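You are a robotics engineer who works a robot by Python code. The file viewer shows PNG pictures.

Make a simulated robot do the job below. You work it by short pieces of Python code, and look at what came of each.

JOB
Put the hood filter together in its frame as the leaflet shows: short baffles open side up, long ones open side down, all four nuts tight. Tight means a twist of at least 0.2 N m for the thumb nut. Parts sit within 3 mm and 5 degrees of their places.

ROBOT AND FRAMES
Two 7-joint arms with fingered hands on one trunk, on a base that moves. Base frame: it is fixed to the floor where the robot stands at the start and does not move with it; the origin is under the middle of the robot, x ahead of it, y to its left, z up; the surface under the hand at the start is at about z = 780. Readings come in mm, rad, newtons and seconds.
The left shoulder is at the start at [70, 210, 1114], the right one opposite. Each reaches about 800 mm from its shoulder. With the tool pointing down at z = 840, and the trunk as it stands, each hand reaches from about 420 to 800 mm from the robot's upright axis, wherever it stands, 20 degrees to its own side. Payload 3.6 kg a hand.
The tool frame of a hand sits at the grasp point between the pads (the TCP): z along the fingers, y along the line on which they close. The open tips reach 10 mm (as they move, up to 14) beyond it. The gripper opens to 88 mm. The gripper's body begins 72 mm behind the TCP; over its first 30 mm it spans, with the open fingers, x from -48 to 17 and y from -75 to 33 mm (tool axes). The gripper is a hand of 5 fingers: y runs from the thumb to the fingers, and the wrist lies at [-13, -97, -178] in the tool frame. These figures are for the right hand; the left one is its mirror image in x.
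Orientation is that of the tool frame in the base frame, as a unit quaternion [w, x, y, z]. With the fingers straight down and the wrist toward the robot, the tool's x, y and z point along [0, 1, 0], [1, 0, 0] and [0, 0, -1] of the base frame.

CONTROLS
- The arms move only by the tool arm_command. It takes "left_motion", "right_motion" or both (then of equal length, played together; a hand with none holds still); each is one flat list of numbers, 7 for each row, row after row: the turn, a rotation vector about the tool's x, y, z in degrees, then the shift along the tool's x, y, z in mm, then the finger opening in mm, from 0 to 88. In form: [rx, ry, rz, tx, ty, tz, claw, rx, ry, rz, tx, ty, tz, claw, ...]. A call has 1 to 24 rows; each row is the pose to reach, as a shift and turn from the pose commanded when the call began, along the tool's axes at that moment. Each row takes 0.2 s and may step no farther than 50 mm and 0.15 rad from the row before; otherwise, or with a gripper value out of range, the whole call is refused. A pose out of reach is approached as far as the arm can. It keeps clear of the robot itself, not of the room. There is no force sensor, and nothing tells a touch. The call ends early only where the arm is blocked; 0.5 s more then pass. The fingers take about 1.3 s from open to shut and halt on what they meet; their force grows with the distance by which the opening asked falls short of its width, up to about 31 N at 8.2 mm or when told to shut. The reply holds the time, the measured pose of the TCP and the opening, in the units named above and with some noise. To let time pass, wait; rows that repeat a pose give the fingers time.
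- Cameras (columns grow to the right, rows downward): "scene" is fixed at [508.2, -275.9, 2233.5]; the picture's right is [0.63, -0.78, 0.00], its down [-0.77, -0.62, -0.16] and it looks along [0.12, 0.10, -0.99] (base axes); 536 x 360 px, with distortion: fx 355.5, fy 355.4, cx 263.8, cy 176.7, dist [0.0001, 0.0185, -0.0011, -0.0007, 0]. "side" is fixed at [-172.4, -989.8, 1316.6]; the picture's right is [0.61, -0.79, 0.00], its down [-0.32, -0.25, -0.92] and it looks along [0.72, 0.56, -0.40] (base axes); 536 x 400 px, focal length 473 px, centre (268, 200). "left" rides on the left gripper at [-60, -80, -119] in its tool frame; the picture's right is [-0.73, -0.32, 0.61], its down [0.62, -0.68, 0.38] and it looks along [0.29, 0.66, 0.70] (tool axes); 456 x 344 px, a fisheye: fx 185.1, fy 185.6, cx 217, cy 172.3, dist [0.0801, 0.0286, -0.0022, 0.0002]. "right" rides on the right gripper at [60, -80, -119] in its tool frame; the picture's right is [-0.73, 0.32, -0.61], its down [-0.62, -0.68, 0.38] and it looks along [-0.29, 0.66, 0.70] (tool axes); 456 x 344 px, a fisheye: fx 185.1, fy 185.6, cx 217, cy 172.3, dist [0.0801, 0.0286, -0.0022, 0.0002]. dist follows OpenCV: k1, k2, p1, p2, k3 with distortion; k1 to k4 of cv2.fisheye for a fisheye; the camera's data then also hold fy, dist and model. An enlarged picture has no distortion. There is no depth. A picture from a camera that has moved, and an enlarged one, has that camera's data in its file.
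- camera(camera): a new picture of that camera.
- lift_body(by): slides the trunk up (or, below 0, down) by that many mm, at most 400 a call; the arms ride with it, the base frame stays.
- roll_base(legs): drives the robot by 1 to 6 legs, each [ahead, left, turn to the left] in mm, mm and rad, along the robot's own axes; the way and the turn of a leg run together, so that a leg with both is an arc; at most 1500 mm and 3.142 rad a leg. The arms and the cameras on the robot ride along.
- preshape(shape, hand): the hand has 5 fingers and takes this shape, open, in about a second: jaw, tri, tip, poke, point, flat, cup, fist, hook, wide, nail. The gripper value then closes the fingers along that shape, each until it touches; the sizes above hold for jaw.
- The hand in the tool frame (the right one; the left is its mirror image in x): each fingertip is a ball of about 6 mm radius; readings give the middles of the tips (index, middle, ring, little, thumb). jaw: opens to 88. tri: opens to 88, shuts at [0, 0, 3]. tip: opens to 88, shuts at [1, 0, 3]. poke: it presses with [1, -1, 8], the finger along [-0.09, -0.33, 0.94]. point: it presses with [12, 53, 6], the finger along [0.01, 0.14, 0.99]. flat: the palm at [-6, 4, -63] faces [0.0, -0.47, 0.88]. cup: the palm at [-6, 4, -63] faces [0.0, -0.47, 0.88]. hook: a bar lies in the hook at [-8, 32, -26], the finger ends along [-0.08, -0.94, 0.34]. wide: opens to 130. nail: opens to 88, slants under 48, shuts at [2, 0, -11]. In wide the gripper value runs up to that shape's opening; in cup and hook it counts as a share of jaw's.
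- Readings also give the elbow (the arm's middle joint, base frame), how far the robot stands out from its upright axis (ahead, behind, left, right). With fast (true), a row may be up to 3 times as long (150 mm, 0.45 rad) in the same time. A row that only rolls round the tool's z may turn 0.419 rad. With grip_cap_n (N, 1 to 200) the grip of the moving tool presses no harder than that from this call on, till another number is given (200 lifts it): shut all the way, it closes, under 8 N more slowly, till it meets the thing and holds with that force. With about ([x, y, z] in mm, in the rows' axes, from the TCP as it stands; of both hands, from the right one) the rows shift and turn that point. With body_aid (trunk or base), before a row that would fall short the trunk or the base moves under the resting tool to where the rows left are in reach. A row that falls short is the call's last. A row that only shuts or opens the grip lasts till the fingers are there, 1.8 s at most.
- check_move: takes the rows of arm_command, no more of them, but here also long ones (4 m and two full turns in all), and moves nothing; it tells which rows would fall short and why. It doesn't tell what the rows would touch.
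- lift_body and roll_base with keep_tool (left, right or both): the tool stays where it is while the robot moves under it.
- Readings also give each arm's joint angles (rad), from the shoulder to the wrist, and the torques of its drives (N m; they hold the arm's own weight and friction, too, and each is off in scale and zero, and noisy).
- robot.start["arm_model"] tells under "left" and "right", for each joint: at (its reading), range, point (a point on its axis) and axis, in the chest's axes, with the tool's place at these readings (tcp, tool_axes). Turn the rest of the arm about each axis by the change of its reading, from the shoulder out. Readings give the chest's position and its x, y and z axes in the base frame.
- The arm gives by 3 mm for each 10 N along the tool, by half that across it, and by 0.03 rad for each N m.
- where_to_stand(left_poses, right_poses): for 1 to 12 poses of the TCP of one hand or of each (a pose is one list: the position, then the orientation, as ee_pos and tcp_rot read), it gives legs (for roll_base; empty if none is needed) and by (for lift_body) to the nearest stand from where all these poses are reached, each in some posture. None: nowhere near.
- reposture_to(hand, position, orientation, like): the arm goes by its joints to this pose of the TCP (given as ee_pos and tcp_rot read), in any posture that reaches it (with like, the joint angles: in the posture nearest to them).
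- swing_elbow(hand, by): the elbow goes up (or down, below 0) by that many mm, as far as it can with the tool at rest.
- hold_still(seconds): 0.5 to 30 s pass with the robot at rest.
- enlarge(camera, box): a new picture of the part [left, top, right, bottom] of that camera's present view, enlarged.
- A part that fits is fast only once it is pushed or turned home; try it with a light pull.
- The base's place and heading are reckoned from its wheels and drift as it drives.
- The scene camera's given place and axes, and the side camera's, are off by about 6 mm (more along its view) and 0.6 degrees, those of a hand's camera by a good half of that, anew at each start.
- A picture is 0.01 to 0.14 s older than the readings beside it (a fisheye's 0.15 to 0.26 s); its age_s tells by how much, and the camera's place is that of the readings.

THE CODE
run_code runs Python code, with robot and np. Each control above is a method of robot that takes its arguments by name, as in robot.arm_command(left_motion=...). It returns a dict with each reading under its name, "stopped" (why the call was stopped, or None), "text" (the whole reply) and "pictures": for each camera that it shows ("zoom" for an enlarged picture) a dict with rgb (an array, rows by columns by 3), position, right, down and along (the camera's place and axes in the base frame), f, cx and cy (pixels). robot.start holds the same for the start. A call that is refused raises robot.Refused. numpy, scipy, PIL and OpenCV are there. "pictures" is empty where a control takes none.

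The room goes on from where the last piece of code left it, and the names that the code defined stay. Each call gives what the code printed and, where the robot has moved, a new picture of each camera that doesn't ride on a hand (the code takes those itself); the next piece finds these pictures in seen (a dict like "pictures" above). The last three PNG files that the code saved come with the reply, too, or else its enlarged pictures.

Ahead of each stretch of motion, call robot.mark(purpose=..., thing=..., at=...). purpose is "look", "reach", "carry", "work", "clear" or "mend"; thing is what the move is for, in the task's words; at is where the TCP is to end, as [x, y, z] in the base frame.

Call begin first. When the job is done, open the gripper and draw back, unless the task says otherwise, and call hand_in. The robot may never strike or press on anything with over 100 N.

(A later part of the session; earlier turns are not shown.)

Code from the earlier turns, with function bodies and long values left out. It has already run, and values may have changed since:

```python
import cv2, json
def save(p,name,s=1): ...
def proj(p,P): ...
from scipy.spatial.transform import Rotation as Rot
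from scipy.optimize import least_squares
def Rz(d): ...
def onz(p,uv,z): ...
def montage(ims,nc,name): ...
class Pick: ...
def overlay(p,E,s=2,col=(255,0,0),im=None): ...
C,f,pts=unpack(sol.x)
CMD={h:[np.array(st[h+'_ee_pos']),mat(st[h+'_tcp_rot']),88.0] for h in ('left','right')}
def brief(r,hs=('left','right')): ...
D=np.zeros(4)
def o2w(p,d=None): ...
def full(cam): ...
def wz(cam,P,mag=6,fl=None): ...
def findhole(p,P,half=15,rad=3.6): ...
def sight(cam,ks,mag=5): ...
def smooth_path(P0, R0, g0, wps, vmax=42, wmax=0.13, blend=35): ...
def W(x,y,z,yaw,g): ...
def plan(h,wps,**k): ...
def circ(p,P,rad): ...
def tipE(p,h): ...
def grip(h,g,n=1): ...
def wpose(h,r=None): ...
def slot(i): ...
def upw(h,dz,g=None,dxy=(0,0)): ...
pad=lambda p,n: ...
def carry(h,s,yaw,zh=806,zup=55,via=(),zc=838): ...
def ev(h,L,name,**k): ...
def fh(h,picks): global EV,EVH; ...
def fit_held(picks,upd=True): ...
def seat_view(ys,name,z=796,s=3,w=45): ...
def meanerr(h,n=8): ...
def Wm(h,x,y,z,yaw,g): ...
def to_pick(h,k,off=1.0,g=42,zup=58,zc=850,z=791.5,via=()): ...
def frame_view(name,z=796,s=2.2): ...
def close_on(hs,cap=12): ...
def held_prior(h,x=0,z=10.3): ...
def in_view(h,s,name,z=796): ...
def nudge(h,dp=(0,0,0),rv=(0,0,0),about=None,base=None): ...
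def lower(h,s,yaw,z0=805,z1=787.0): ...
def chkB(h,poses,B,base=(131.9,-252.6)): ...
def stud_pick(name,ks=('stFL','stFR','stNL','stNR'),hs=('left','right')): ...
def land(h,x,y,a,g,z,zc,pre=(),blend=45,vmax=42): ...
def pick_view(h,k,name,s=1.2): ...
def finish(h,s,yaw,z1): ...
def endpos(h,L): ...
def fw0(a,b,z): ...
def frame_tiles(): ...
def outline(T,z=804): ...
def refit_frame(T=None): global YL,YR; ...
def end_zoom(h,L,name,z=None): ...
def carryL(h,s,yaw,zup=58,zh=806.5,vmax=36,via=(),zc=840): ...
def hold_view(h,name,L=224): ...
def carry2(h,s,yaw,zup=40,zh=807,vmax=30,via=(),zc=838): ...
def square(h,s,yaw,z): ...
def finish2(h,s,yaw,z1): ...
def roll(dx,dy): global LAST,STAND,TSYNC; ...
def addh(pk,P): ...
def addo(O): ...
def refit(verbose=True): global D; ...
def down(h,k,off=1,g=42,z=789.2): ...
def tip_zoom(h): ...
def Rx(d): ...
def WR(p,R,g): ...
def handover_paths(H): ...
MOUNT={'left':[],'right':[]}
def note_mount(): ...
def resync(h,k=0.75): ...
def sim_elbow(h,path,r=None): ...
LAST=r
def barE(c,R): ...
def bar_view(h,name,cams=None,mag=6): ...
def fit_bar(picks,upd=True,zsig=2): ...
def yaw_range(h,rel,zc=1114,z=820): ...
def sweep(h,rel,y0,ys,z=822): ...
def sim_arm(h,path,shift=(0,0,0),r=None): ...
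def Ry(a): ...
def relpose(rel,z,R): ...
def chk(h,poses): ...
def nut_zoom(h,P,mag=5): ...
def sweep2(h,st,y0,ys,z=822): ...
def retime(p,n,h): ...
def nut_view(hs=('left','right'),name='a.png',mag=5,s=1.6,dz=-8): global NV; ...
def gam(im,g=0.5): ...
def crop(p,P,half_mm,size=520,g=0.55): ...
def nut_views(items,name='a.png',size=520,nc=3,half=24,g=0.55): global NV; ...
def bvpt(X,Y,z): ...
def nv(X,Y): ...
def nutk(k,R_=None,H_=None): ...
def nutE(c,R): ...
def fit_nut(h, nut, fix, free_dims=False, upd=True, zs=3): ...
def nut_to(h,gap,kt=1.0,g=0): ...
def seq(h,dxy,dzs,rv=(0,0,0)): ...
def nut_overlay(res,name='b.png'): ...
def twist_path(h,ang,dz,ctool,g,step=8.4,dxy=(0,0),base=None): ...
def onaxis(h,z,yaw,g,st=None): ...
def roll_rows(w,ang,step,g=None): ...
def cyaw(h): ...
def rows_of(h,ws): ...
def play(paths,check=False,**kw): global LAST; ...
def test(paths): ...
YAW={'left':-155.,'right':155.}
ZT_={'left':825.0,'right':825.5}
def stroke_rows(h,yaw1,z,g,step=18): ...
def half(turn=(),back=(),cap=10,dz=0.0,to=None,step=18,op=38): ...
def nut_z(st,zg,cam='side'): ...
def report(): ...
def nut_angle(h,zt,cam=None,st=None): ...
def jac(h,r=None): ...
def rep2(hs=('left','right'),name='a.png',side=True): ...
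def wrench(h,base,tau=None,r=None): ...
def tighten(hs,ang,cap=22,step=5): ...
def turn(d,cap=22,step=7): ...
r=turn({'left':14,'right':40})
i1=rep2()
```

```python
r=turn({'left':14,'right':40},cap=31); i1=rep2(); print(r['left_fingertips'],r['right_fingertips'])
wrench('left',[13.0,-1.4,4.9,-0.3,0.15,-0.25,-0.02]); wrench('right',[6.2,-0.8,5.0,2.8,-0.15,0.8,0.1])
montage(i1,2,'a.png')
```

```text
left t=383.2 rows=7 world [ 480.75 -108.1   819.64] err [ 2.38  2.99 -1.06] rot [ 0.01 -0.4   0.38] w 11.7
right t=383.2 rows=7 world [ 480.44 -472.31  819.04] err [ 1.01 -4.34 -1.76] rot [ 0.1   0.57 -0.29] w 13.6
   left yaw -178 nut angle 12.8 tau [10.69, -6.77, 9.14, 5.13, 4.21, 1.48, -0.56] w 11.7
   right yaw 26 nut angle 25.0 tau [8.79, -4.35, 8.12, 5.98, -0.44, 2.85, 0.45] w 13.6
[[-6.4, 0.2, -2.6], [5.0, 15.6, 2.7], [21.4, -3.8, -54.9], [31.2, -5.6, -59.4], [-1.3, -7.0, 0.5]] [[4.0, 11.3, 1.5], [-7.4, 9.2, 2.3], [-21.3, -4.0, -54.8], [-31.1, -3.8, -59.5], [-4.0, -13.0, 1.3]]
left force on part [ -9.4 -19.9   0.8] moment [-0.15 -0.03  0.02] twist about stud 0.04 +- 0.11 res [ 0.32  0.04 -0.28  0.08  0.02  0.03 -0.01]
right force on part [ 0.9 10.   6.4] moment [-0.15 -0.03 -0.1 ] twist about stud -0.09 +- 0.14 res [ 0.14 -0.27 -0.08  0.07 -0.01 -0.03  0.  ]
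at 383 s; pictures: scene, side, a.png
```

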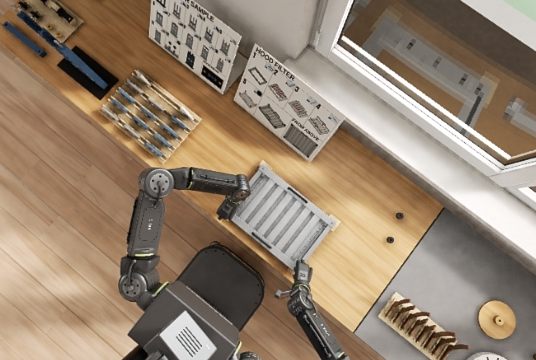

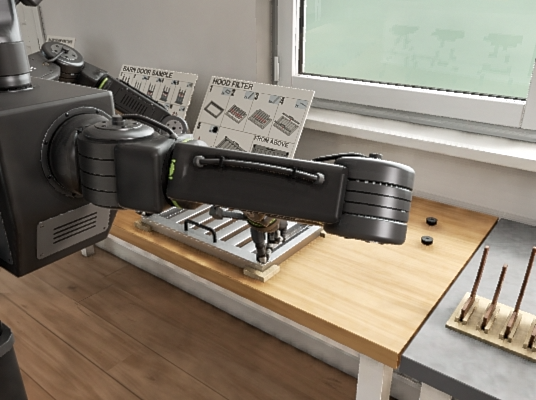

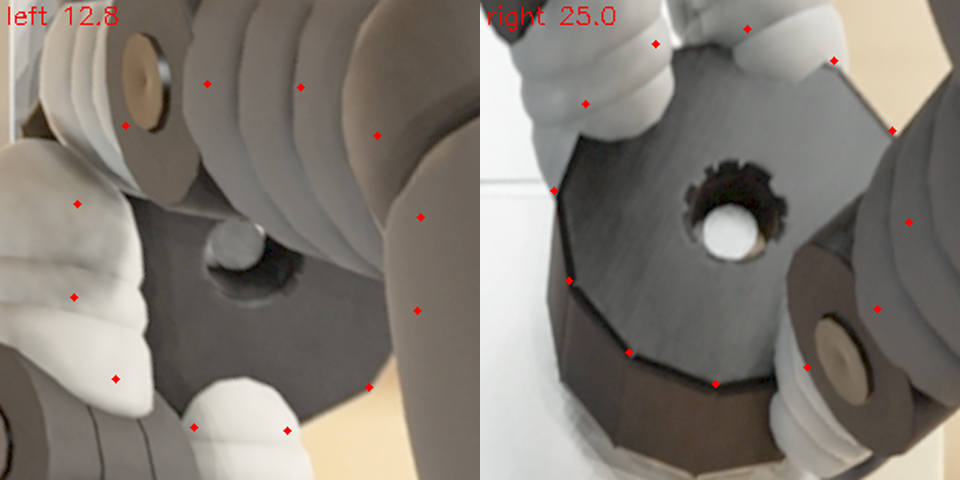

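```python
for i in range(4):
    a=robot.camera(camera='right'); print([ (k,a[k]) for k in a if k in('t','right_joint torques','right_tcp_rot','right_ee_pos')], list(a.keys()) if i==0 else '')
a=robot.check_move(right_motion=[0,0,0,0,0,0,0]); print(list(a.keys()))
```

```text
[] ['stopped', 'text', 'taken', 'pictures']
[] 
[] 
[] 
['stopped', 'text', 'every row is in reach', 'right fingertips at the last pose, as now bent (base frame)', 'pictures']
at 383 s; pictures: scene, side
```

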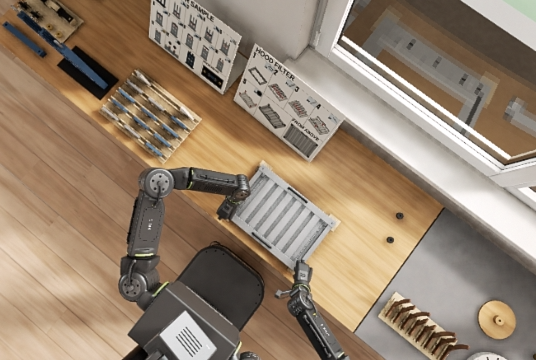

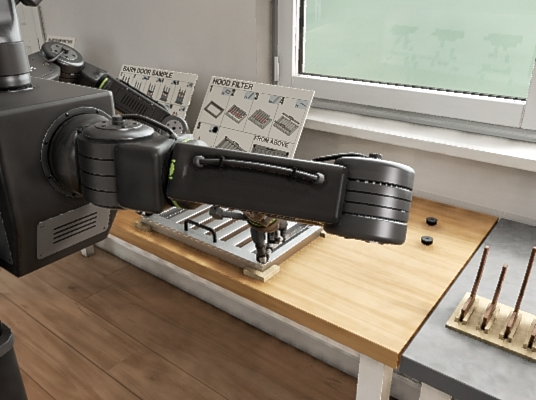

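```python
def snap(h):
    fl=robot.camera(camera=h)['pictures'][h]
    boxes=[(20,20,170,170),(20,170,170,320),(150,10,300,160),(290,20,440,170),(290,170,440,320),(150,185,300,335)]
    return [robot.enlarge(camera=h,box=list(b))['pictures']['zoom'] for b in boxes]
S0={h:snap(h) for h in('left','right')}; R0_=LAST
r=play({'left':grip('left',38),'right':grip('right',38)})
S1={h:snap(h) for h in('left','right')}
for h in('left','right'):
    print(h,R0_[h+'_joint torques'],r[h+'_joint torques']); wrench(h,r[h+'_joint torques'],r=R0_)
i1=rep2(); montage(i1,2,'a.png')
montage([p['rgb'] for p in S1['right']],3,'b.png')
```

```text
left t=385.3 rows=1 world [ 478.5  -114.18  821.24] err [ 0.18 -3.11  0.54] rot [-0.15 -0.4   0.06] w 38.2
right t=385.3 rows=1 world [ 480.27 -469.21  821.74] err [ 0.81 -1.24  0.94] rot [ 0.17  0.25 -0.13] w 39.6
left [10.69, -6.77, 9.14, 5.13, 4.21, 1.48, -0.56] [13.9, -0.39, 4.68, -0.56, 0.31, -0.35, 0.04]
left force on part [ -9.4 -21.7  -1. ] moment [ 0.14 -0.02 -0.2 ] twist about stud -0.19 +- 0.11 res [ 0.02 -0.2  -0.01  0.01 -0.01 -0.    0.  ]
right [8.79, -4.35, 8.12, 5.98, -0.44, 2.85, 0.45] [7.29, 0.65, 4.95, 2.02, -0.4, 0.23, 0.02]
right force on part [ 1.2 14.   4.2] moment [-0.22  0.01 -0.1 ] twist about stud -0.09 +- 0.14 res [-0.28 -0.36  0.29  0.05  0.01 -0.05 -0.  ]
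   left yaw -178 nut angle 4.6 tau [13.9, -0.39, 4.68, -0.56, 0.31, -0.35, 0.04] w 38.2
   right yaw 26 nut angle 24.5 tau [7.29, 0.65, 4.95, 2.02, -0.4, 0.23, 0.02] w 39.6
at 385 s; pictures: scene, side, a.png, b.png
```

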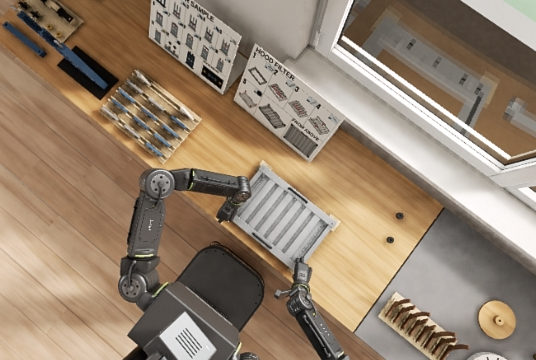

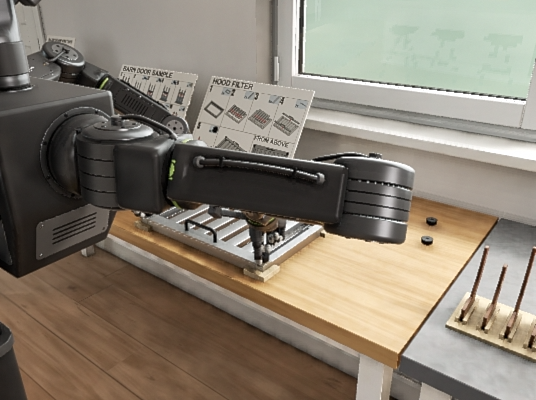

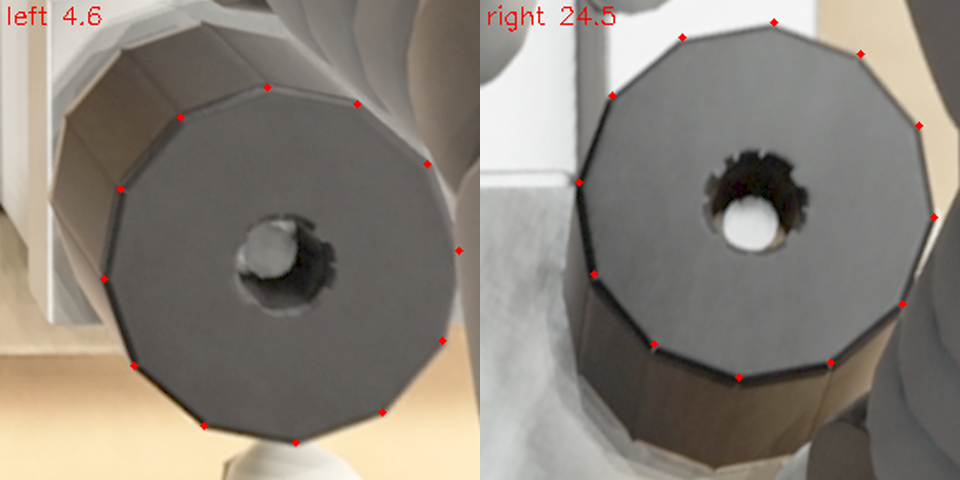

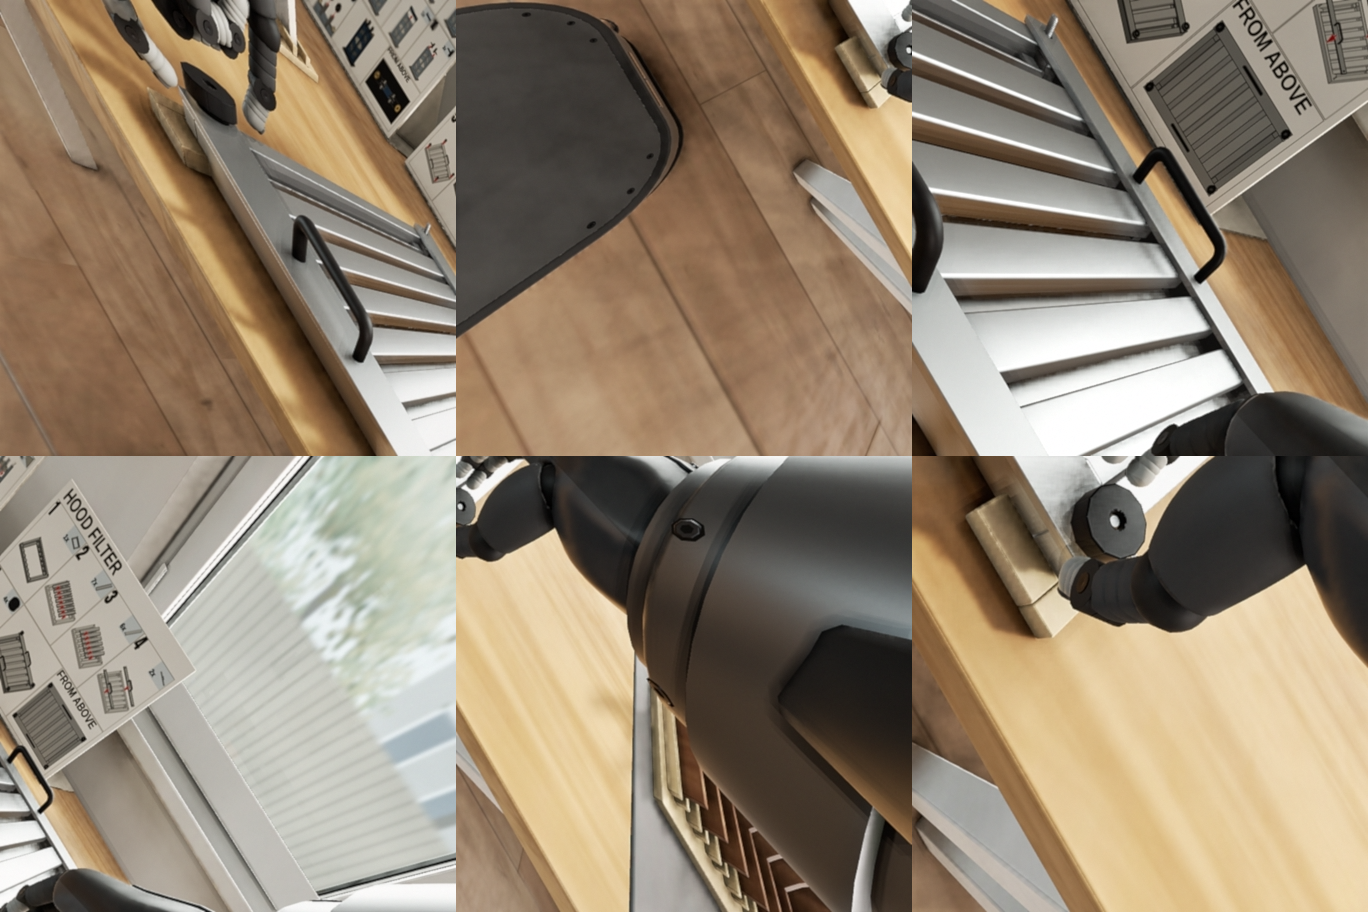

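```python
def springback(h,A,B,r1):
    P=[];U=[];T=[]
    for a,b in zip(A,B):
        ga=cv2.cvtColor(a['rgb'],cv2.COLOR_RGB2GRAY); gb=cv2.cvtColor(b['rgb'],cv2.COLOR_RGB2GRAY)
        f=cv2.goodFeaturesToTrack(gb,400,0.004,8)
        f2,st,_=cv2.calcOpticalFlowPyrLK(gb,ga,f,None,winSize=(25,25),maxLevel=3); f3,st2,_=cv2.calcOpticalFlowPyrLK(ga,gb,f2,None,winSize=(25,25),maxLevel=3)
        ok=(st[:,0]==1)&(st2[:,0]==1)&(np.linalg.norm(f3-f,axis=2)[:,0]<.2)
        for u1,u0 in zip(f[ok,0],f2[ok,0]):
            if np.linalg.norm(u1-u0)<.25: continue
            d=b['along']+b['right']*(u1[0]-b['cx'])/b['f']+b['down']*(u1[1]-b['cy'])/b['f']
            if d[2]>-.15: continue
            Q=b['position']+d*(800-b['position'][2])/d[2]
            if 465<Q[0]<735 and -480<Q[1]<-100: pass
            elif Q[0]<400: Q=b['position']+d*(0-b['position'][2])/d[2]
            else: continue
            P.append(Q); U.append(u0); T.append(b)
    P=np.array(P);U=np.array(U); C=np.array([t['position'] for t in T]); B3=np.array([[t['right'],t['down'],t['along']] for t in T]); F=np.array([[t['f'],t['cx'],t['cy']] for t in T]); tp=np.array(r1[h+'_ee_pos'])
    def rs(v):
        Q=Rot.from_rotvec(v[:3]).as_matrix(); X=(P-tp-v[3:])@Q+tp-C; x=np.einsum('nij,nj->ni',B3,X)
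        return ((x[:,:2]/x[:,2:]*F[:,:1]+F[:,1:])-U).ravel()/.3
    s=least_squares(rs,np.zeros(6),loss='cauchy',x_scale=[.001]*3+[1]*3); s=least_squares(rs,s.x,loss='cauchy',x_scale=[.001]*3+[1]*3)
    print(h,'n',len(P),'floor',int((P[:,2]<10).sum()),'med res px',round(float(np.median(np.abs(s.fun))*.3),2),'loaded - free: rot deg',np.round(np.degrees(s.x[:3]),3),'shift',np.round(s.x[3:],2),' => moment about z',round(-s.x[2]/0.03,2))
    return s.x
for h in('left','right'): springback(h,S0[h],S1[h],LAST)
```

```text
left n 513 floor 445 med res px 0.22 loaded - free: rot deg [-0.06 -0.01  0.31] shift [ 1.74  3.22 -1.49]  => moment about z -0.18
right n 225 floor 26 med res px 0.19 loaded - free: rot deg [-0.11  0.16  0.08] shift [ 0.45 -3.84 -2.06]  => moment about z -0.05
at 385 s; pictures: none, as the robot has not moved
```

```python
Rf=LAST
r=turn({'right':30},cap=24,step=8); RL=r; S0r=snap('right')
print(r['right_fingertips'],r['right_joint torques']); wrench('right',[7.3,0.6,4.95,2.2,-0.45,0.3,0.03])
i1=rep2(['right']); montage(i1,1,'a.png')
```

```text
right t=387.8 rows=6 world [ 480.47 -469.11  821.34] err [ 1.01 -1.14  0.54] rot [ 0.23  0.08 -0.18] w 15.7
[[7.9, 10.1, 1.9], [-3.8, 16.2, 3.6], [-20.8, -5.0, -53.8], [-29.8, -6.1, -58.5], [-0.7, -15.8, 2.3]] [7.87, 0.62, 4.83, 2.0, -0.25, -0.35, 0.03]
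right force on part [-1.1 -1.2  2.1] moment [-0.28  0.12 -0.26] twist about stud -0.26 +- 0.15 res [ 0.36 -0.68 -0.08 -0.12  0.04 -0.05 -0.  ]
   right yaw -4 nut angle 16.5 tau [7.87, 0.62, 4.83, 2.0, -0.25, -0.35, 0.03] w 15.7
at 388 s; pictures: scene, side, a.png
```

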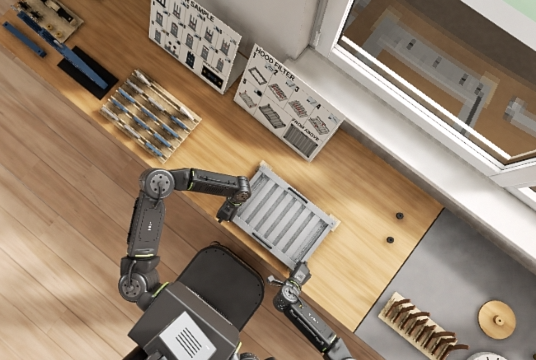

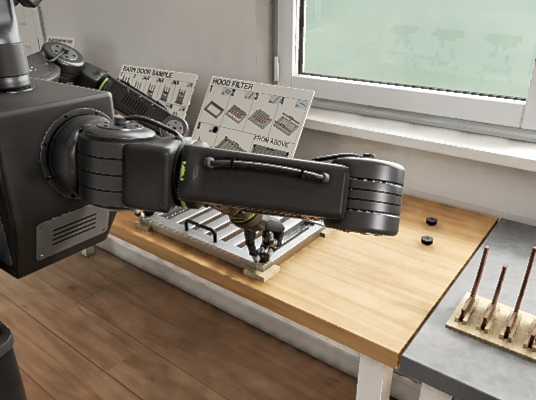

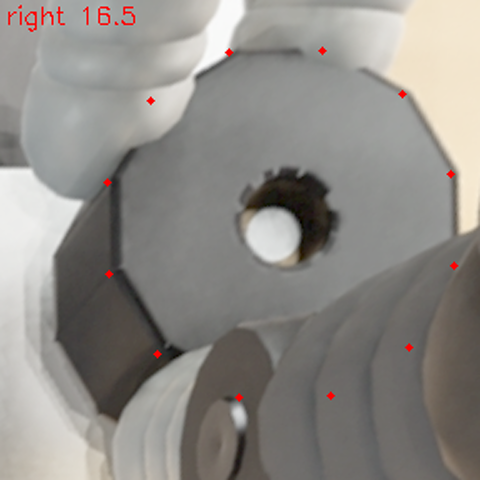

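```python
r=turn({'right':28},cap=24,step=8); RL2=r; S0r2=snap('right')
print(r['right_fingertips'],r['right_joint torques'])
i1=rep2(['right']); montage(i1,1,'a.png')
```

```text
right t=389.5 rows=5 world [ 486.69 -467.97  820.74] err [ 7.21  0.06 -0.06] rot [ 0.09 -0.82  0.03] w 3.5
[[6.5, 3.9, 2.3], [-8.3, 9.7, 3.8], [-20.5, -3.1, -55.0], [-30.2, -5.2, -59.6], [7.9, 6.3, -3.2]] [6.37, -0.94, -0.12, 7.1, 2.88, -0.08, -0.35]
   right yaw -32 nut angle 12.0 tau [6.37, -0.94, -0.12, 7.1, 2.88, -0.08, -0.35] w 3.5
at 389 s; pictures: scene, side, a.png
```

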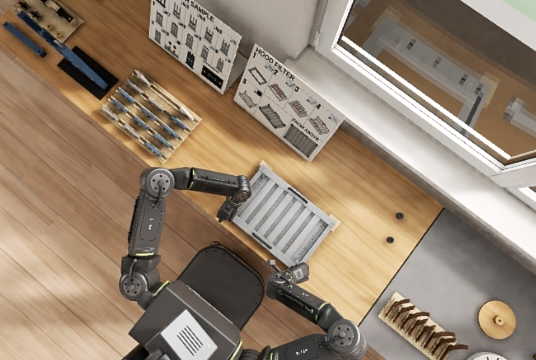

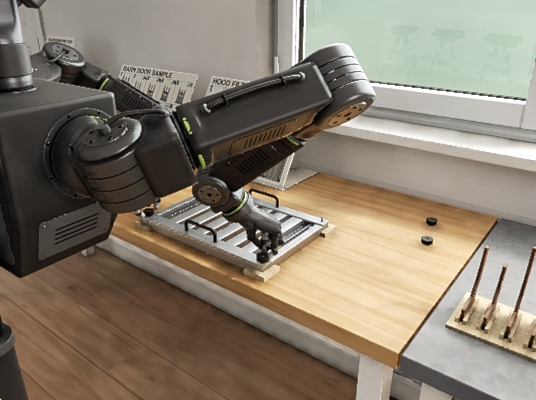

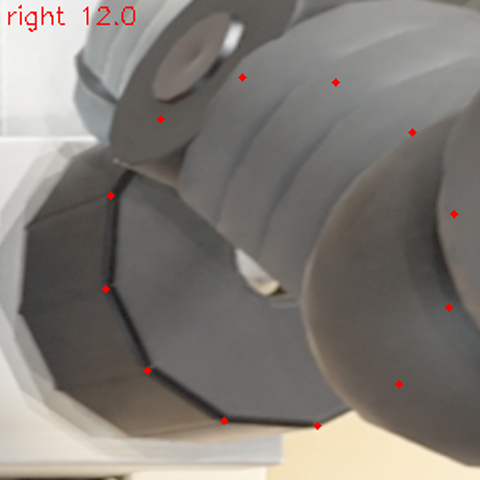

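```python
nut_views([('right','right'),('side','right')],size=700,nc=2,half=40)
wrench('right',[10.0,-0.3,5.0,0.8,-0.5,0.4,0.07])
```

```text
right force on part [-19.5  -7.1   3.6] moment [-0.19 -0.32 -0.18] twist about stud -0.18 +- 0.14 res [ 0.55 -1.57 -0.72  0.17 -0.03 -0.02  0.02]
at 389 s; pictures: a.png
```

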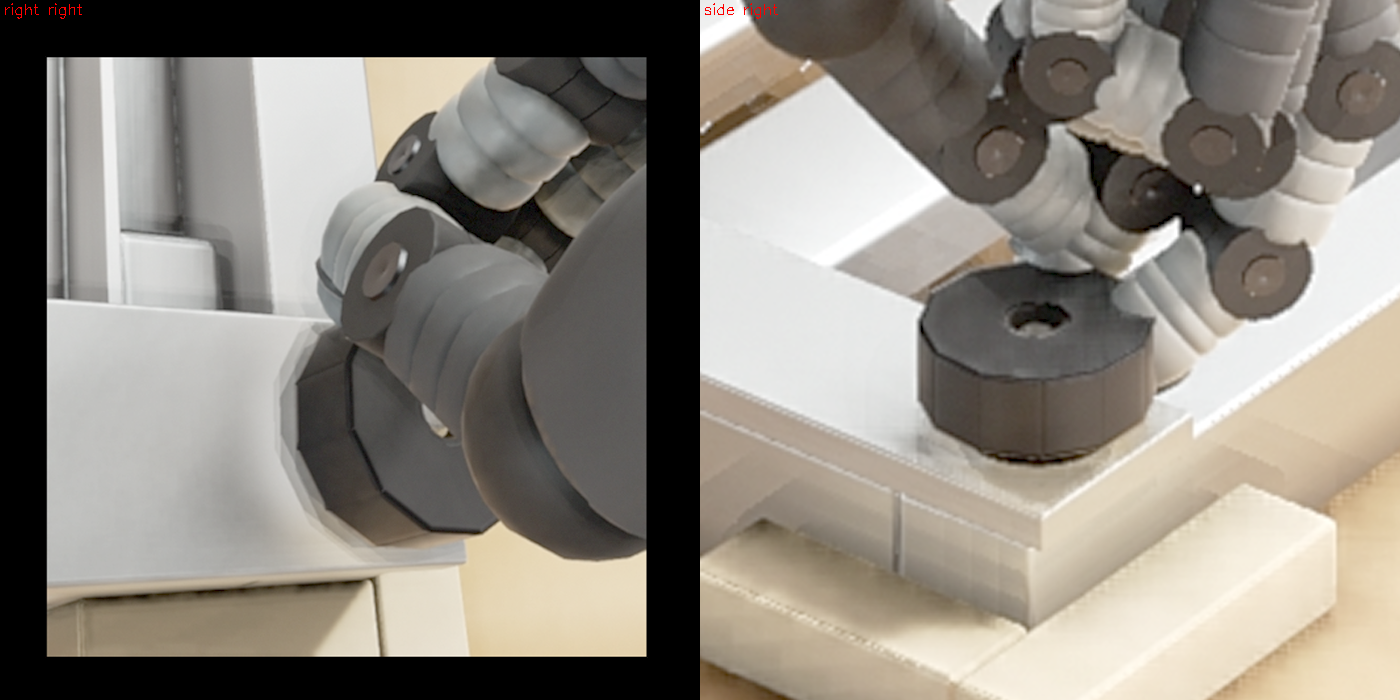

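```python
a=nudge('right',(6,2.2,1.5)); b=nudge('right',(6,2.2,12))
pr=[(a[0],a[1],8),(b[0],b[1],20),(b[0],b[1],32)]
pr+=smooth_path(b[0],b[1],32,[onaxis('right',831,-20,40),onaxis('right',821,-8,40)],vmax=8,blend=6)
pl=plan('left',[upw('left',28),W(500,-60,880,-120,38),W(560,40,900,-45,38)],blend=30,wmax=0.14)
print(len(pl),len(pr),test({'left':pl,'right':pr}))
robot.mark(purpose='mend',thing='right thumb nut (regrip); left hand draws clear',at=[479.5,-470.3,821])
r=play({'left':pl,'right':pr}); YAW['right']=-8; brief(r)
i1=rep2(['right']); montage(i1,1,'a.png')
```

```text
19 8 ['every row is in reach']
left t=394.8 rows=19 world [560.42  37.36 900.14] err [ 0.44 -2.63  0.14] rot [-0.03 -0.51 -0.1 ] w 37.0
right t=394.8 rows=19 world [ 480.17 -469.71  821.74] err [ 0.71 -1.74  0.94] rot [-0.16  0.18 -0.49] w 38.9
t 394.8 stopped None base [82.2, -290.9, 0.028] chest [90.0, -289.9, 1112.9]
  left [561.7, 43.2, 899.7] ypr [-44.57  -0.39   0.33] w 37.0 q [1.972, 1.372, -2.136, 1.876, 1.868, -0.773, -0.463] elb [225.4, 219.4, 1131.8]
  right [486.2, -464.6, 821.3] ypr [-7.95  0.14 -0.33] w 38.9 q [1.997, 0.733, -2.564, 2.466, 0.536, -1.208, 2.21] elb [394.7, -684.3, 1189.7]
   right yaw -8 nut angle 11.1 tau [9.16, -1.6, 3.54, 1.17, -0.48, -0.29, 0.04] w 38.9
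at 395 s; pictures: scene, side, a.png
```

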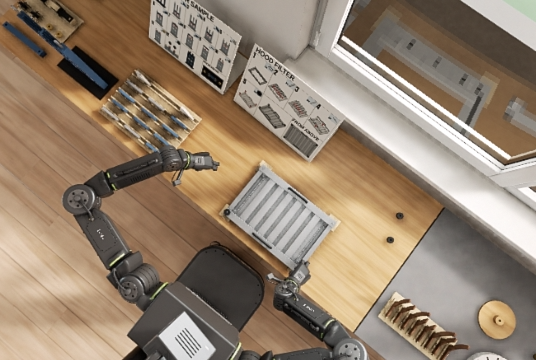

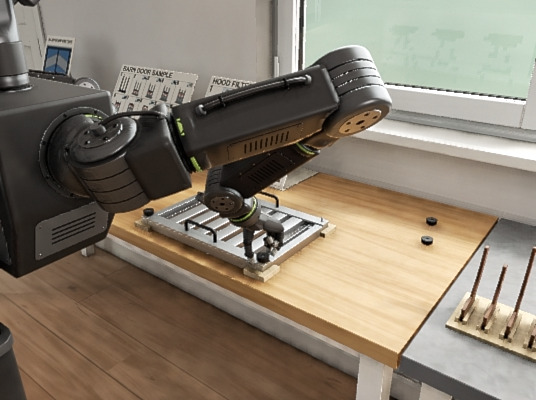

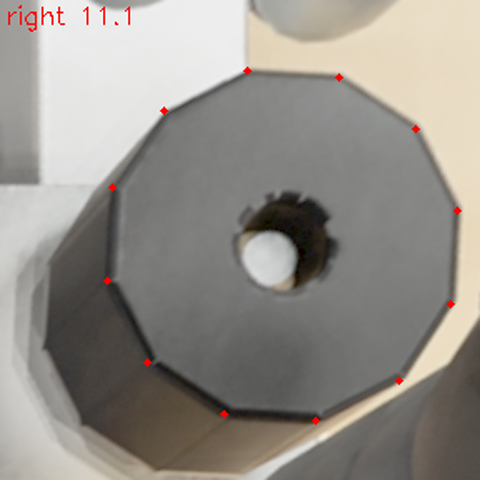

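```python
robot.mark(purpose='work',thing='thumb nut on the near right stud (tighten)',at=[479.5,-470.3,821])
def snap(h,boxes=[(20,20,170,170),(20,170,170,320),(150,10,300,160)]):
    if h=='left': boxes=[(434-b[2],b[1],434-b[0],b[3]) for b in boxes]
    return [robot.enlarge(camera=h,box=list(b))['pictures']['zoom'] for b in boxes]
def proof(hs,ang=22,cap=24):
    r0=turn({h:ang for h in hs},cap=cap,step=6); A={h:snap(h) for h in hs}
    for h in hs: print(h,'tips under load',[r0[h+'_fingertips'][i] for i in(0,1,4)])
    r1=play({h:grip(h,38) for h in hs}); B={h:snap(h) for h in hs}
    for h in hs:
        wrench(h,r1[h+'_joint torques'],r=r0)
        try: springback(h,A[h],B[h],r1)
        except Exception as e: print('springback failed',e)
    return rep2(hs)
i1=proof(['right']); montage(i1,1,'a.png')
```

```text
right t=397.3 rows=6 world [ 482.3  -466.73  822.44] err [2.81 1.26 1.64] rot [ 0.27 -0.2   0.23] w 13.0
right tips under load [[7.9, 5.7, 2.3], [-8.3, 17.1, 3.5], [3.9, -11.3, 0.7]]
right t=398.9 rows=1 world [ 478.16 -470.59  821.04] err [-1.29 -2.64  0.24] rot [ 0.31 -0.04 -0.02] w 38.7
right force on part [-7.  -9.7  1. ] moment [-0.05  0.11 -0.29] twist about stud -0.29 +- 0.14 res [ 0.18 -0.18 -0.01 -0.11  0.03  0.01 -0.  ]
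right n 162 floor 12 med res px 0.24 loaded - free: rot deg [ 0.12 -0.16  0.42] shift [2.17 3.6  0.11]  => moment about z -0.25
   right yaw -30 nut angle 6.5 tau [10.45, -1.6, 3.81, 0.69, -0.34, -0.35, 0.01] w 38.7
at 399 s; pictures: scene, side, a.png
```

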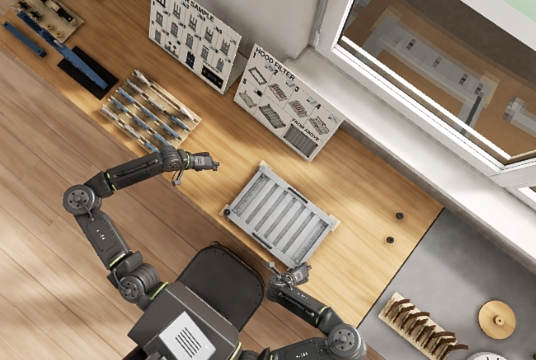

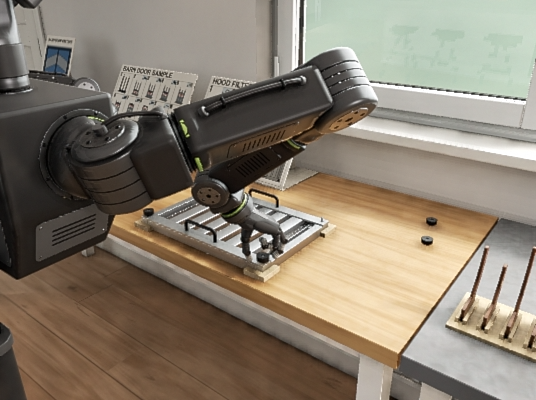

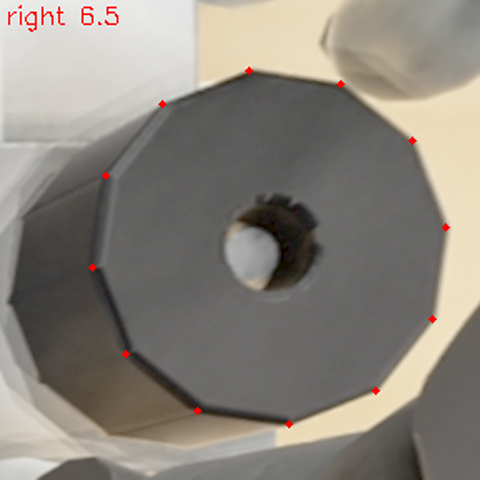

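```python
b=o2w(np.r_[LAST['robot x, y, heading'][:2],0]); hd=np.degrees(LAST['robot x, y, heading'][2])+D[3]; print(b,hd)
for dx in (115,125):
    for k,yws in(('N2',(-13,17)),('N3',(24.5,))):
        for yw in yws:
            P=pts[k]-[dx,0,0]; print(dx,k,yw,chk('right',[W(600,-600,880,0,40)[:2],W(P[0],P[1],840,yw,40)[:2],W(P[0],P[1],792,yw,40)[:2]])[:60])
robot.mark(purpose='reach',thing='third thumb nut',at=[804,-694,794])
pr=plan('right',[upw('right',30),W(540,-540,868,-15,40),W(660,-670,875,24.5,40)],blend=30)
r=play({'right':pr})
```

```text
[  77.71 -292.24    0.44] 1.0680961180509763
115 N2 -13 every row is in reach
115 N2 17 every row is in reach
115 N3 24.5 every row is in reach
125 N2 -13 every row is in reach
125 N2 17 every row is in reach
125 N3 24.5 every row is in reach
right t=401.6 rows=10 world [ 658.16 -673.98  875.34] err [-1.8  -4.    0.34] rot [ 0.06  0.1  -0.29] w 39.1
at 402 s; pictures: scene, side
```

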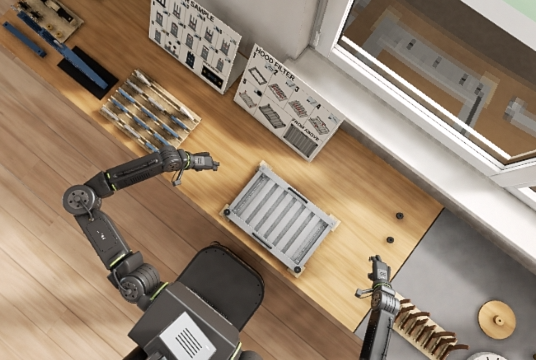

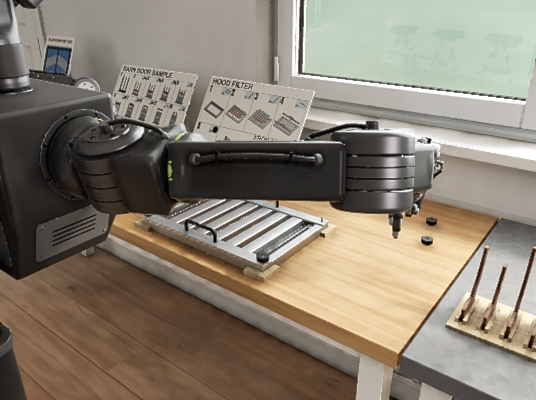

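```python
ims=[]
for cam in('scene','side'):
    for k in('stNL','stNR'):
        P=pts[k]-[0,0,5]; p=wz(cam,P,6); ims.append(crop(p,P,30,380)[0])
montage(ims,4,'c.png')
r=roll(120,-2)
O=[];ims=[]
o,im,fl=sight('right',['N2','N3']); O+=o; ims+=im
montage(ims,len(ims),'a.png')
pk=stud_pick('b.png',ks=('stFL','stFR'))
```

```text
left err now [ 0.25 -2.91 -0.06] before [-0.26 -1.63  1.34]
right err now [-2.28 -2.73  0.24] before [-1.8  -4.    0.34]
t 403.3 stopped None base [201.6, -290.7, 0.031] chest [206.4, -288.3, 1109.6]
  left [677.6, 45.5, 899.5] ypr [-44.36  -0.39   0.33] w 37.0 q [2.002, 1.37, -2.159, 1.876, 1.874, -0.777, -0.463] elb [338.0, 220.8, 1130.0]
  right [784.0, -663.0, 874.8] ypr [24.91  0.25 -0.03] w 39.1 q [1.805, 1.204, -2.061, 1.504, 1.808, -0.668, -0.216] elb [419.9, -770.2, 1127.0]
right N2 [ 9.96 -0.22  0.  ] 0.86
right N3 [2.46 1.92 0.  ] 1.69
at 403 s; pictures: scene, side, c.png, a.png, b.png
```

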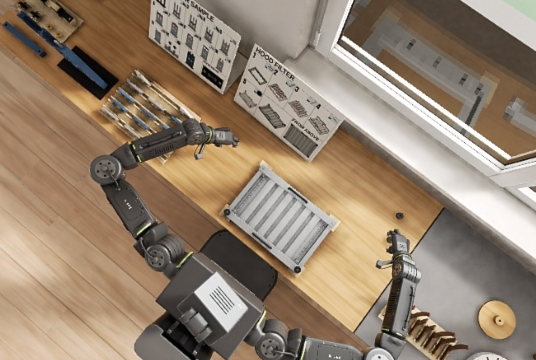

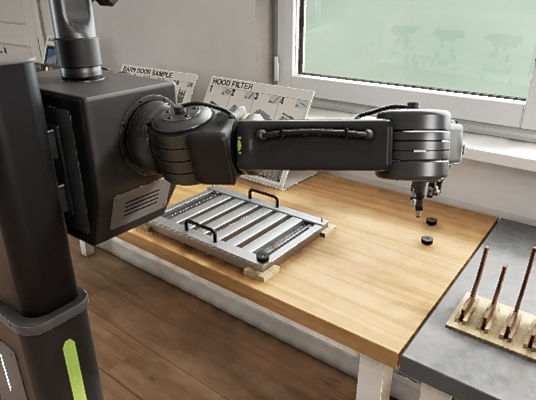

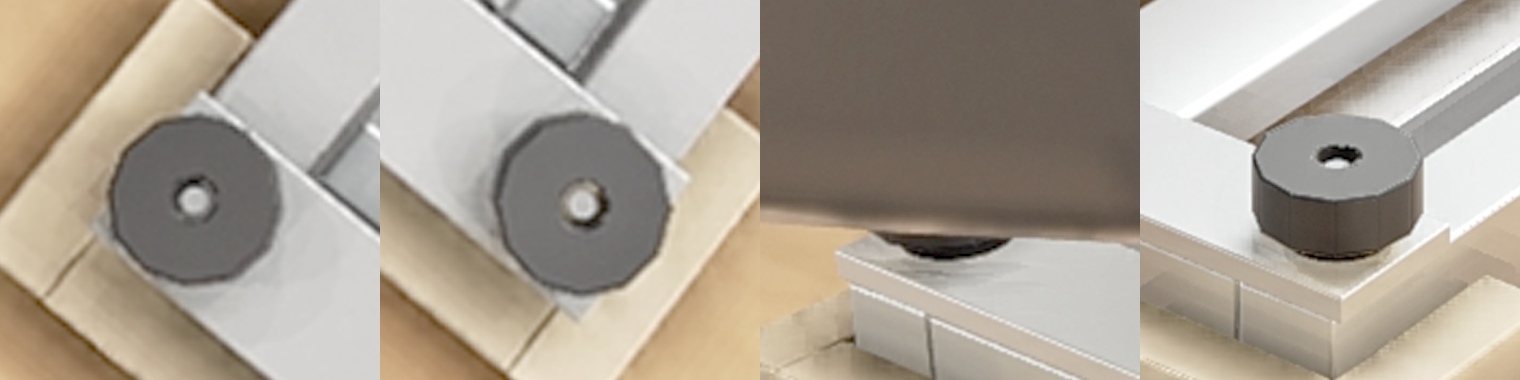

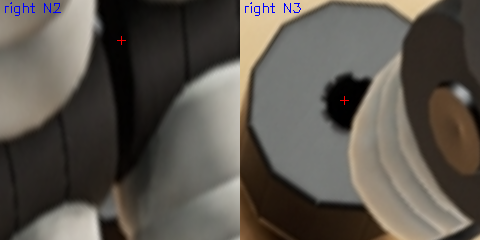

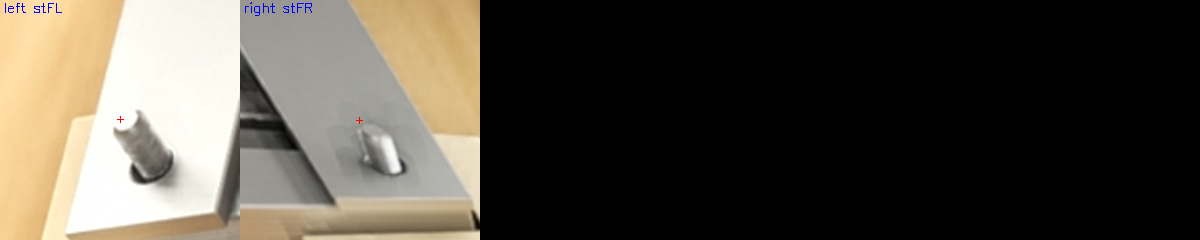

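```python
s=full('scene'); items=[]
for k in ('stFL','stFR'):
    z=wz('scene',pts[k],6,s); items.append((k,z,proj(z,pts[k]-[0,0,10]),[proj(z,pts[k])]))
pk2=Pick(items,2,'a.png',half=40,sc=7)
```

```text
at 403 s; pictures: a.png
```

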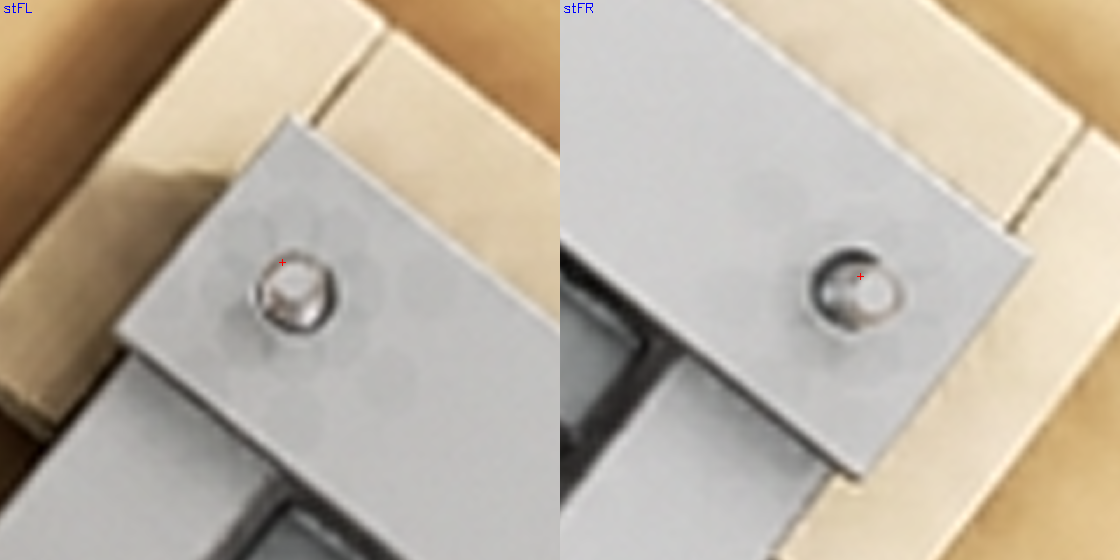

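```python
def pk2pt(X,Y,z): lab,p,uv=pk2.get(X,Y); return onz(p,uv,z)
old={k:pts[k].copy() for k in('stFL','stFR')}
pts['stFL']=pk2pt(295,279,821); pts['stFR']=pk2pt(874,294,821)
pts['hFL']=pk2pt(297,294,808); pts['hFR']=pk2pt(851,290,808)
pts['kFLf']=pk2pt(291,115,808); pts['kFLn']=pk2pt(115,330,808); pts['kFRf']=pk2pt(1034,259,808); pts['kFRn']=pk2pt(860,479,808)
for k in('stFL','stFR','hFL','hFR','kFLf','kFLn','kFRf','kFRn'): print(k,pts[k],pts[k]-old.get(k,pts[k]))
addh(pk,[(127,120),(372,130)]); addo(O[1:]); refit()
Tn=refit_frame(); print(pts['stFL'],pts['stFR'],pts['stNL'],pts['stNR'])
```

```text
stFL [ 706.06 -115.66  821.  ] [-0.46 -2.05  0.  ]
stFR [ 707.04 -471.71  821.  ] [-0.5 -2.1  0. ]
hFL [ 706.85 -115.26  808.  ] [0. 0. 0.]
hFR [ 707.8  -471.54  808.  ] [0. 0. 0.]
kFLf [ 720.36 -103.56  808.  ] [0. 0. 0.]
kFLn [ 692.84 -103.65  808.  ] [0. 0. 0.]
kFRf [ 721.19 -483.4   808.  ] [0. 0. 0.]
kFRn [ 694.06 -483.07  808.  ] [0. 0. 0.]
left [-0.27  0.16  0.01] [-0.58 -0.53  4.7 ]
right [-0.16 -0.12 -0.19] [-0.12 -1.29  1.33]
D [array([-0.33,  0.38,  0.65, -0.02]), array([-0.94, -2.01,  0.65, -0.14]), array([ 1.18, -3.03,  0.65, -0.2 ]), array([ 0.19, -3.58,  0.65, -0.31]), array([-3.93, -7.79,  0.65, -0.38]), array([-4.54, -6.25,  0.65, -0.56]), array([-5.23, -7.02,  0.65, -0.84])] cost 27.7 283
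frame shift [ 0.31 -1.2   0.  ] n [11, 9, 7, 7] rms 0.1
[ 707.3 -115.8  821. ] [ 708.33 -471.79  821.  ] [ 479.3  -116.46  821.  ] [ 480.33 -472.46  821.  ]
at 403 s; pictures: 1757_zoom.png, 1758_zoom.png, 1759_zoom.png
```

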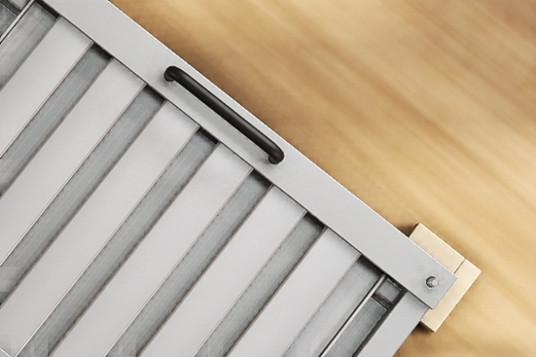

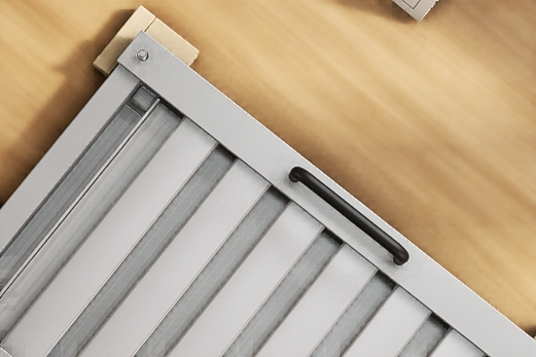

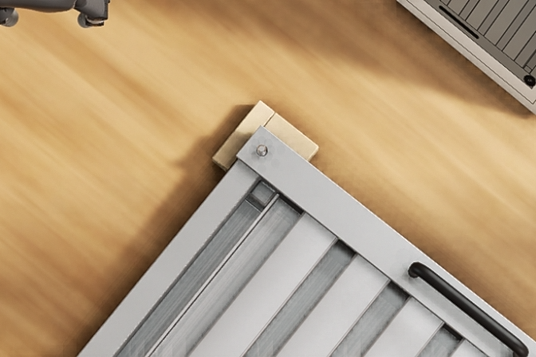

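```python
pts['stFL']=pk2pt(295,279,821); pts['stFR']=pk2pt(874,294,821); pts['stNL']=pts['stFL']+[-228,-0.66,0]; pts['stNR']=pts['stFR']+[-228,-0.66,0]
P=pts['N3']
pr=plan('right',[W(P[0]+1,P[1]+2.7,835,24.5,40),W(P[0]+1,P[1]+2.7,799,24.5,40)],blend=25,vmax=25)
r=play({'right':pr})
ph=wz('right',P,5); save(overlay(ph,tipE(ph,'right')+circ(ph,P,1),1.4),'a.png'); print(wpose('right')[0]-P, findhole(ph,P)[0]-P)
```

```text
right t=405.3 rows=6 world [ 802.59 -693.83  798.65] err [-2.3  -2.68 -0.35] rot [ 0.06  0.1  -0.44] w 39.1
[-1.34  0.05  3.23] [-1.58 -0.77  0.  ]
at 405 s; pictures: scene, side, a.png
```

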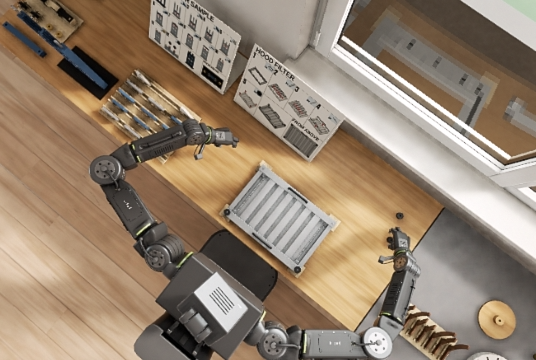

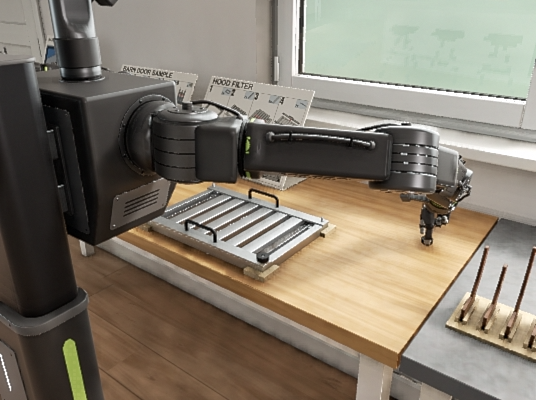

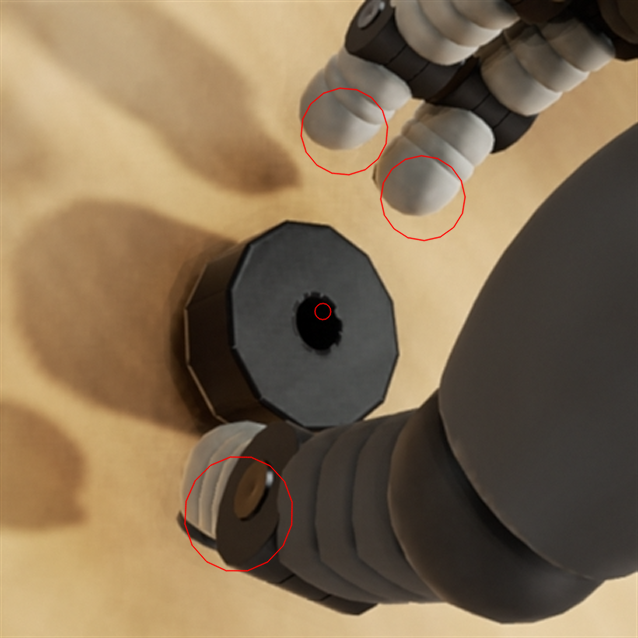

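```python
def in_tool(h,P):
    raw=robot.camera(camera=h)['pictures'][h]; ph=wz(h,P,5); Q=findhole(ph,P)[0]
    m=np.mean([a for a,b in MOUNT[h]],0); Bm=Rot.from_matrix([b if np.linalg.det(b)>0 else -b for a,b in MOUNT[h]]).mean().as_matrix()
    B=np.stack([raw['right'],raw['down'],raw['along']],1); R=B@Bm.T; tp=o2w(np.array(raw['position'])-R@m); R=Rz(D[3])@R
    print('tcp by camera data',tp-P,'tcp by last reading',wpose(h)[0]-P); return R.T@(Q-tp)
print(len(MOUNT['right']),np.mean([a for a,b in MOUNT['right']],0))
for i in range(3): print(in_tool('right',P))
```

```text
12 [  60.62  -79.13 -117.55]
tcp by camera data [-0.75  2.47  4.43] tcp by last reading [-1.34  0.05  3.23]
[-2.61 -2.08  4.44]
tcp by camera data [-0.75  2.47  4.43] tcp by last reading [-1.34  0.05  3.23]
[-2.61 -2.08  4.44]
tcp by camera data [-0.75  2.47  4.43] tcp by last reading [-1.34  0.05  3.23]
[-2.61 -2.08  4.44]
at 405 s; pictures: 1767_zoom.png, 1770_zoom.png, 1773_zoom.png
```

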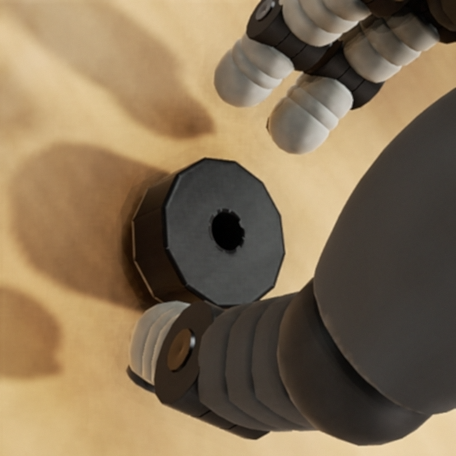

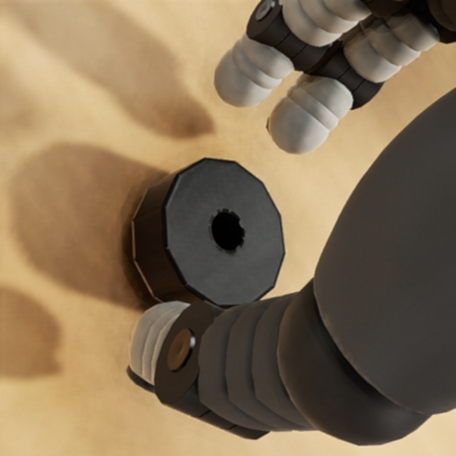

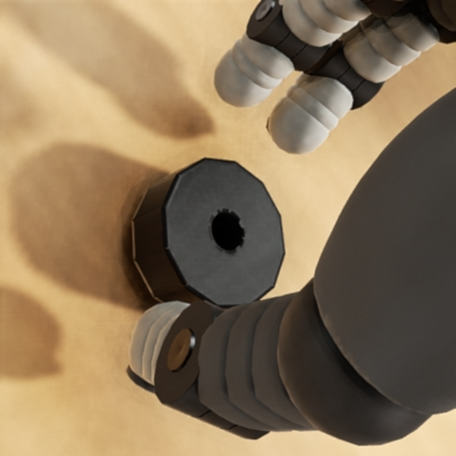

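```python
d=CMD['right'][1]@np.array([-2.6,-1.8,0]); a=nudge('right',(d[0],d[1],-5.7))
r=play({'right':[nudge('right',(d[0]*.8,d[1]*.8,-3)),a,a,(a[0],a[1],0)]},grip_cap_n=7)
print(r['right_fingertips'],in_tool('right',P))
ST={'left':'stFL','right':'stFL'}
Q=pts['stFL']
pr=plan('right',[upw('right',45),W(740,-560,872,35,0),W(690,-330,878,45,0),W(700,-170,868,50,0),W(Q[0]+1,Q[1]+2.5,848,50,0)],blend=40,vmax=42)
print(len(pr),test({'right':pr}))
for (e,w,ok,q) in sim_arm('right',pr)[::4]: print(np.round(e),np.round(w),ok)
nut_views([('right','right')],size=600,nc=1)
```

```text
right t=407.7 rows=4 world [ 801.46 -695.31  794.25] err [-2.89 -1.06  0.95] rot [ 0.06  0.1  -0.44] w 21.9
tcp by camera data [-2.54 -0.34 -1.1 ] tcp by last reading [-2.46 -1.43 -1.17]
[[6.5, 16.0, 3.1], [-7.7, 16.3, 2.9], [-21.3, -5.6, -50.3], [-30.4, -7.1, -54.8], [0.2, -17.2, 2.5]] [-0.43  2.43 -1.11]
18 ['every row is in reach']
[ 460. -744. 1093.] [ 733. -737.  989.] True
[ 436. -760. 1131.] [ 686. -636. 1044.] True
[ 491. -715. 1150.] [ 654. -493. 1053.] True
[ 564. -607. 1149.] [ 643. -343. 1051.] True
[ 586. -470. 1122.] [ 657. -201. 1030.] True
at 408 s; pictures: scene, side, a.png
```

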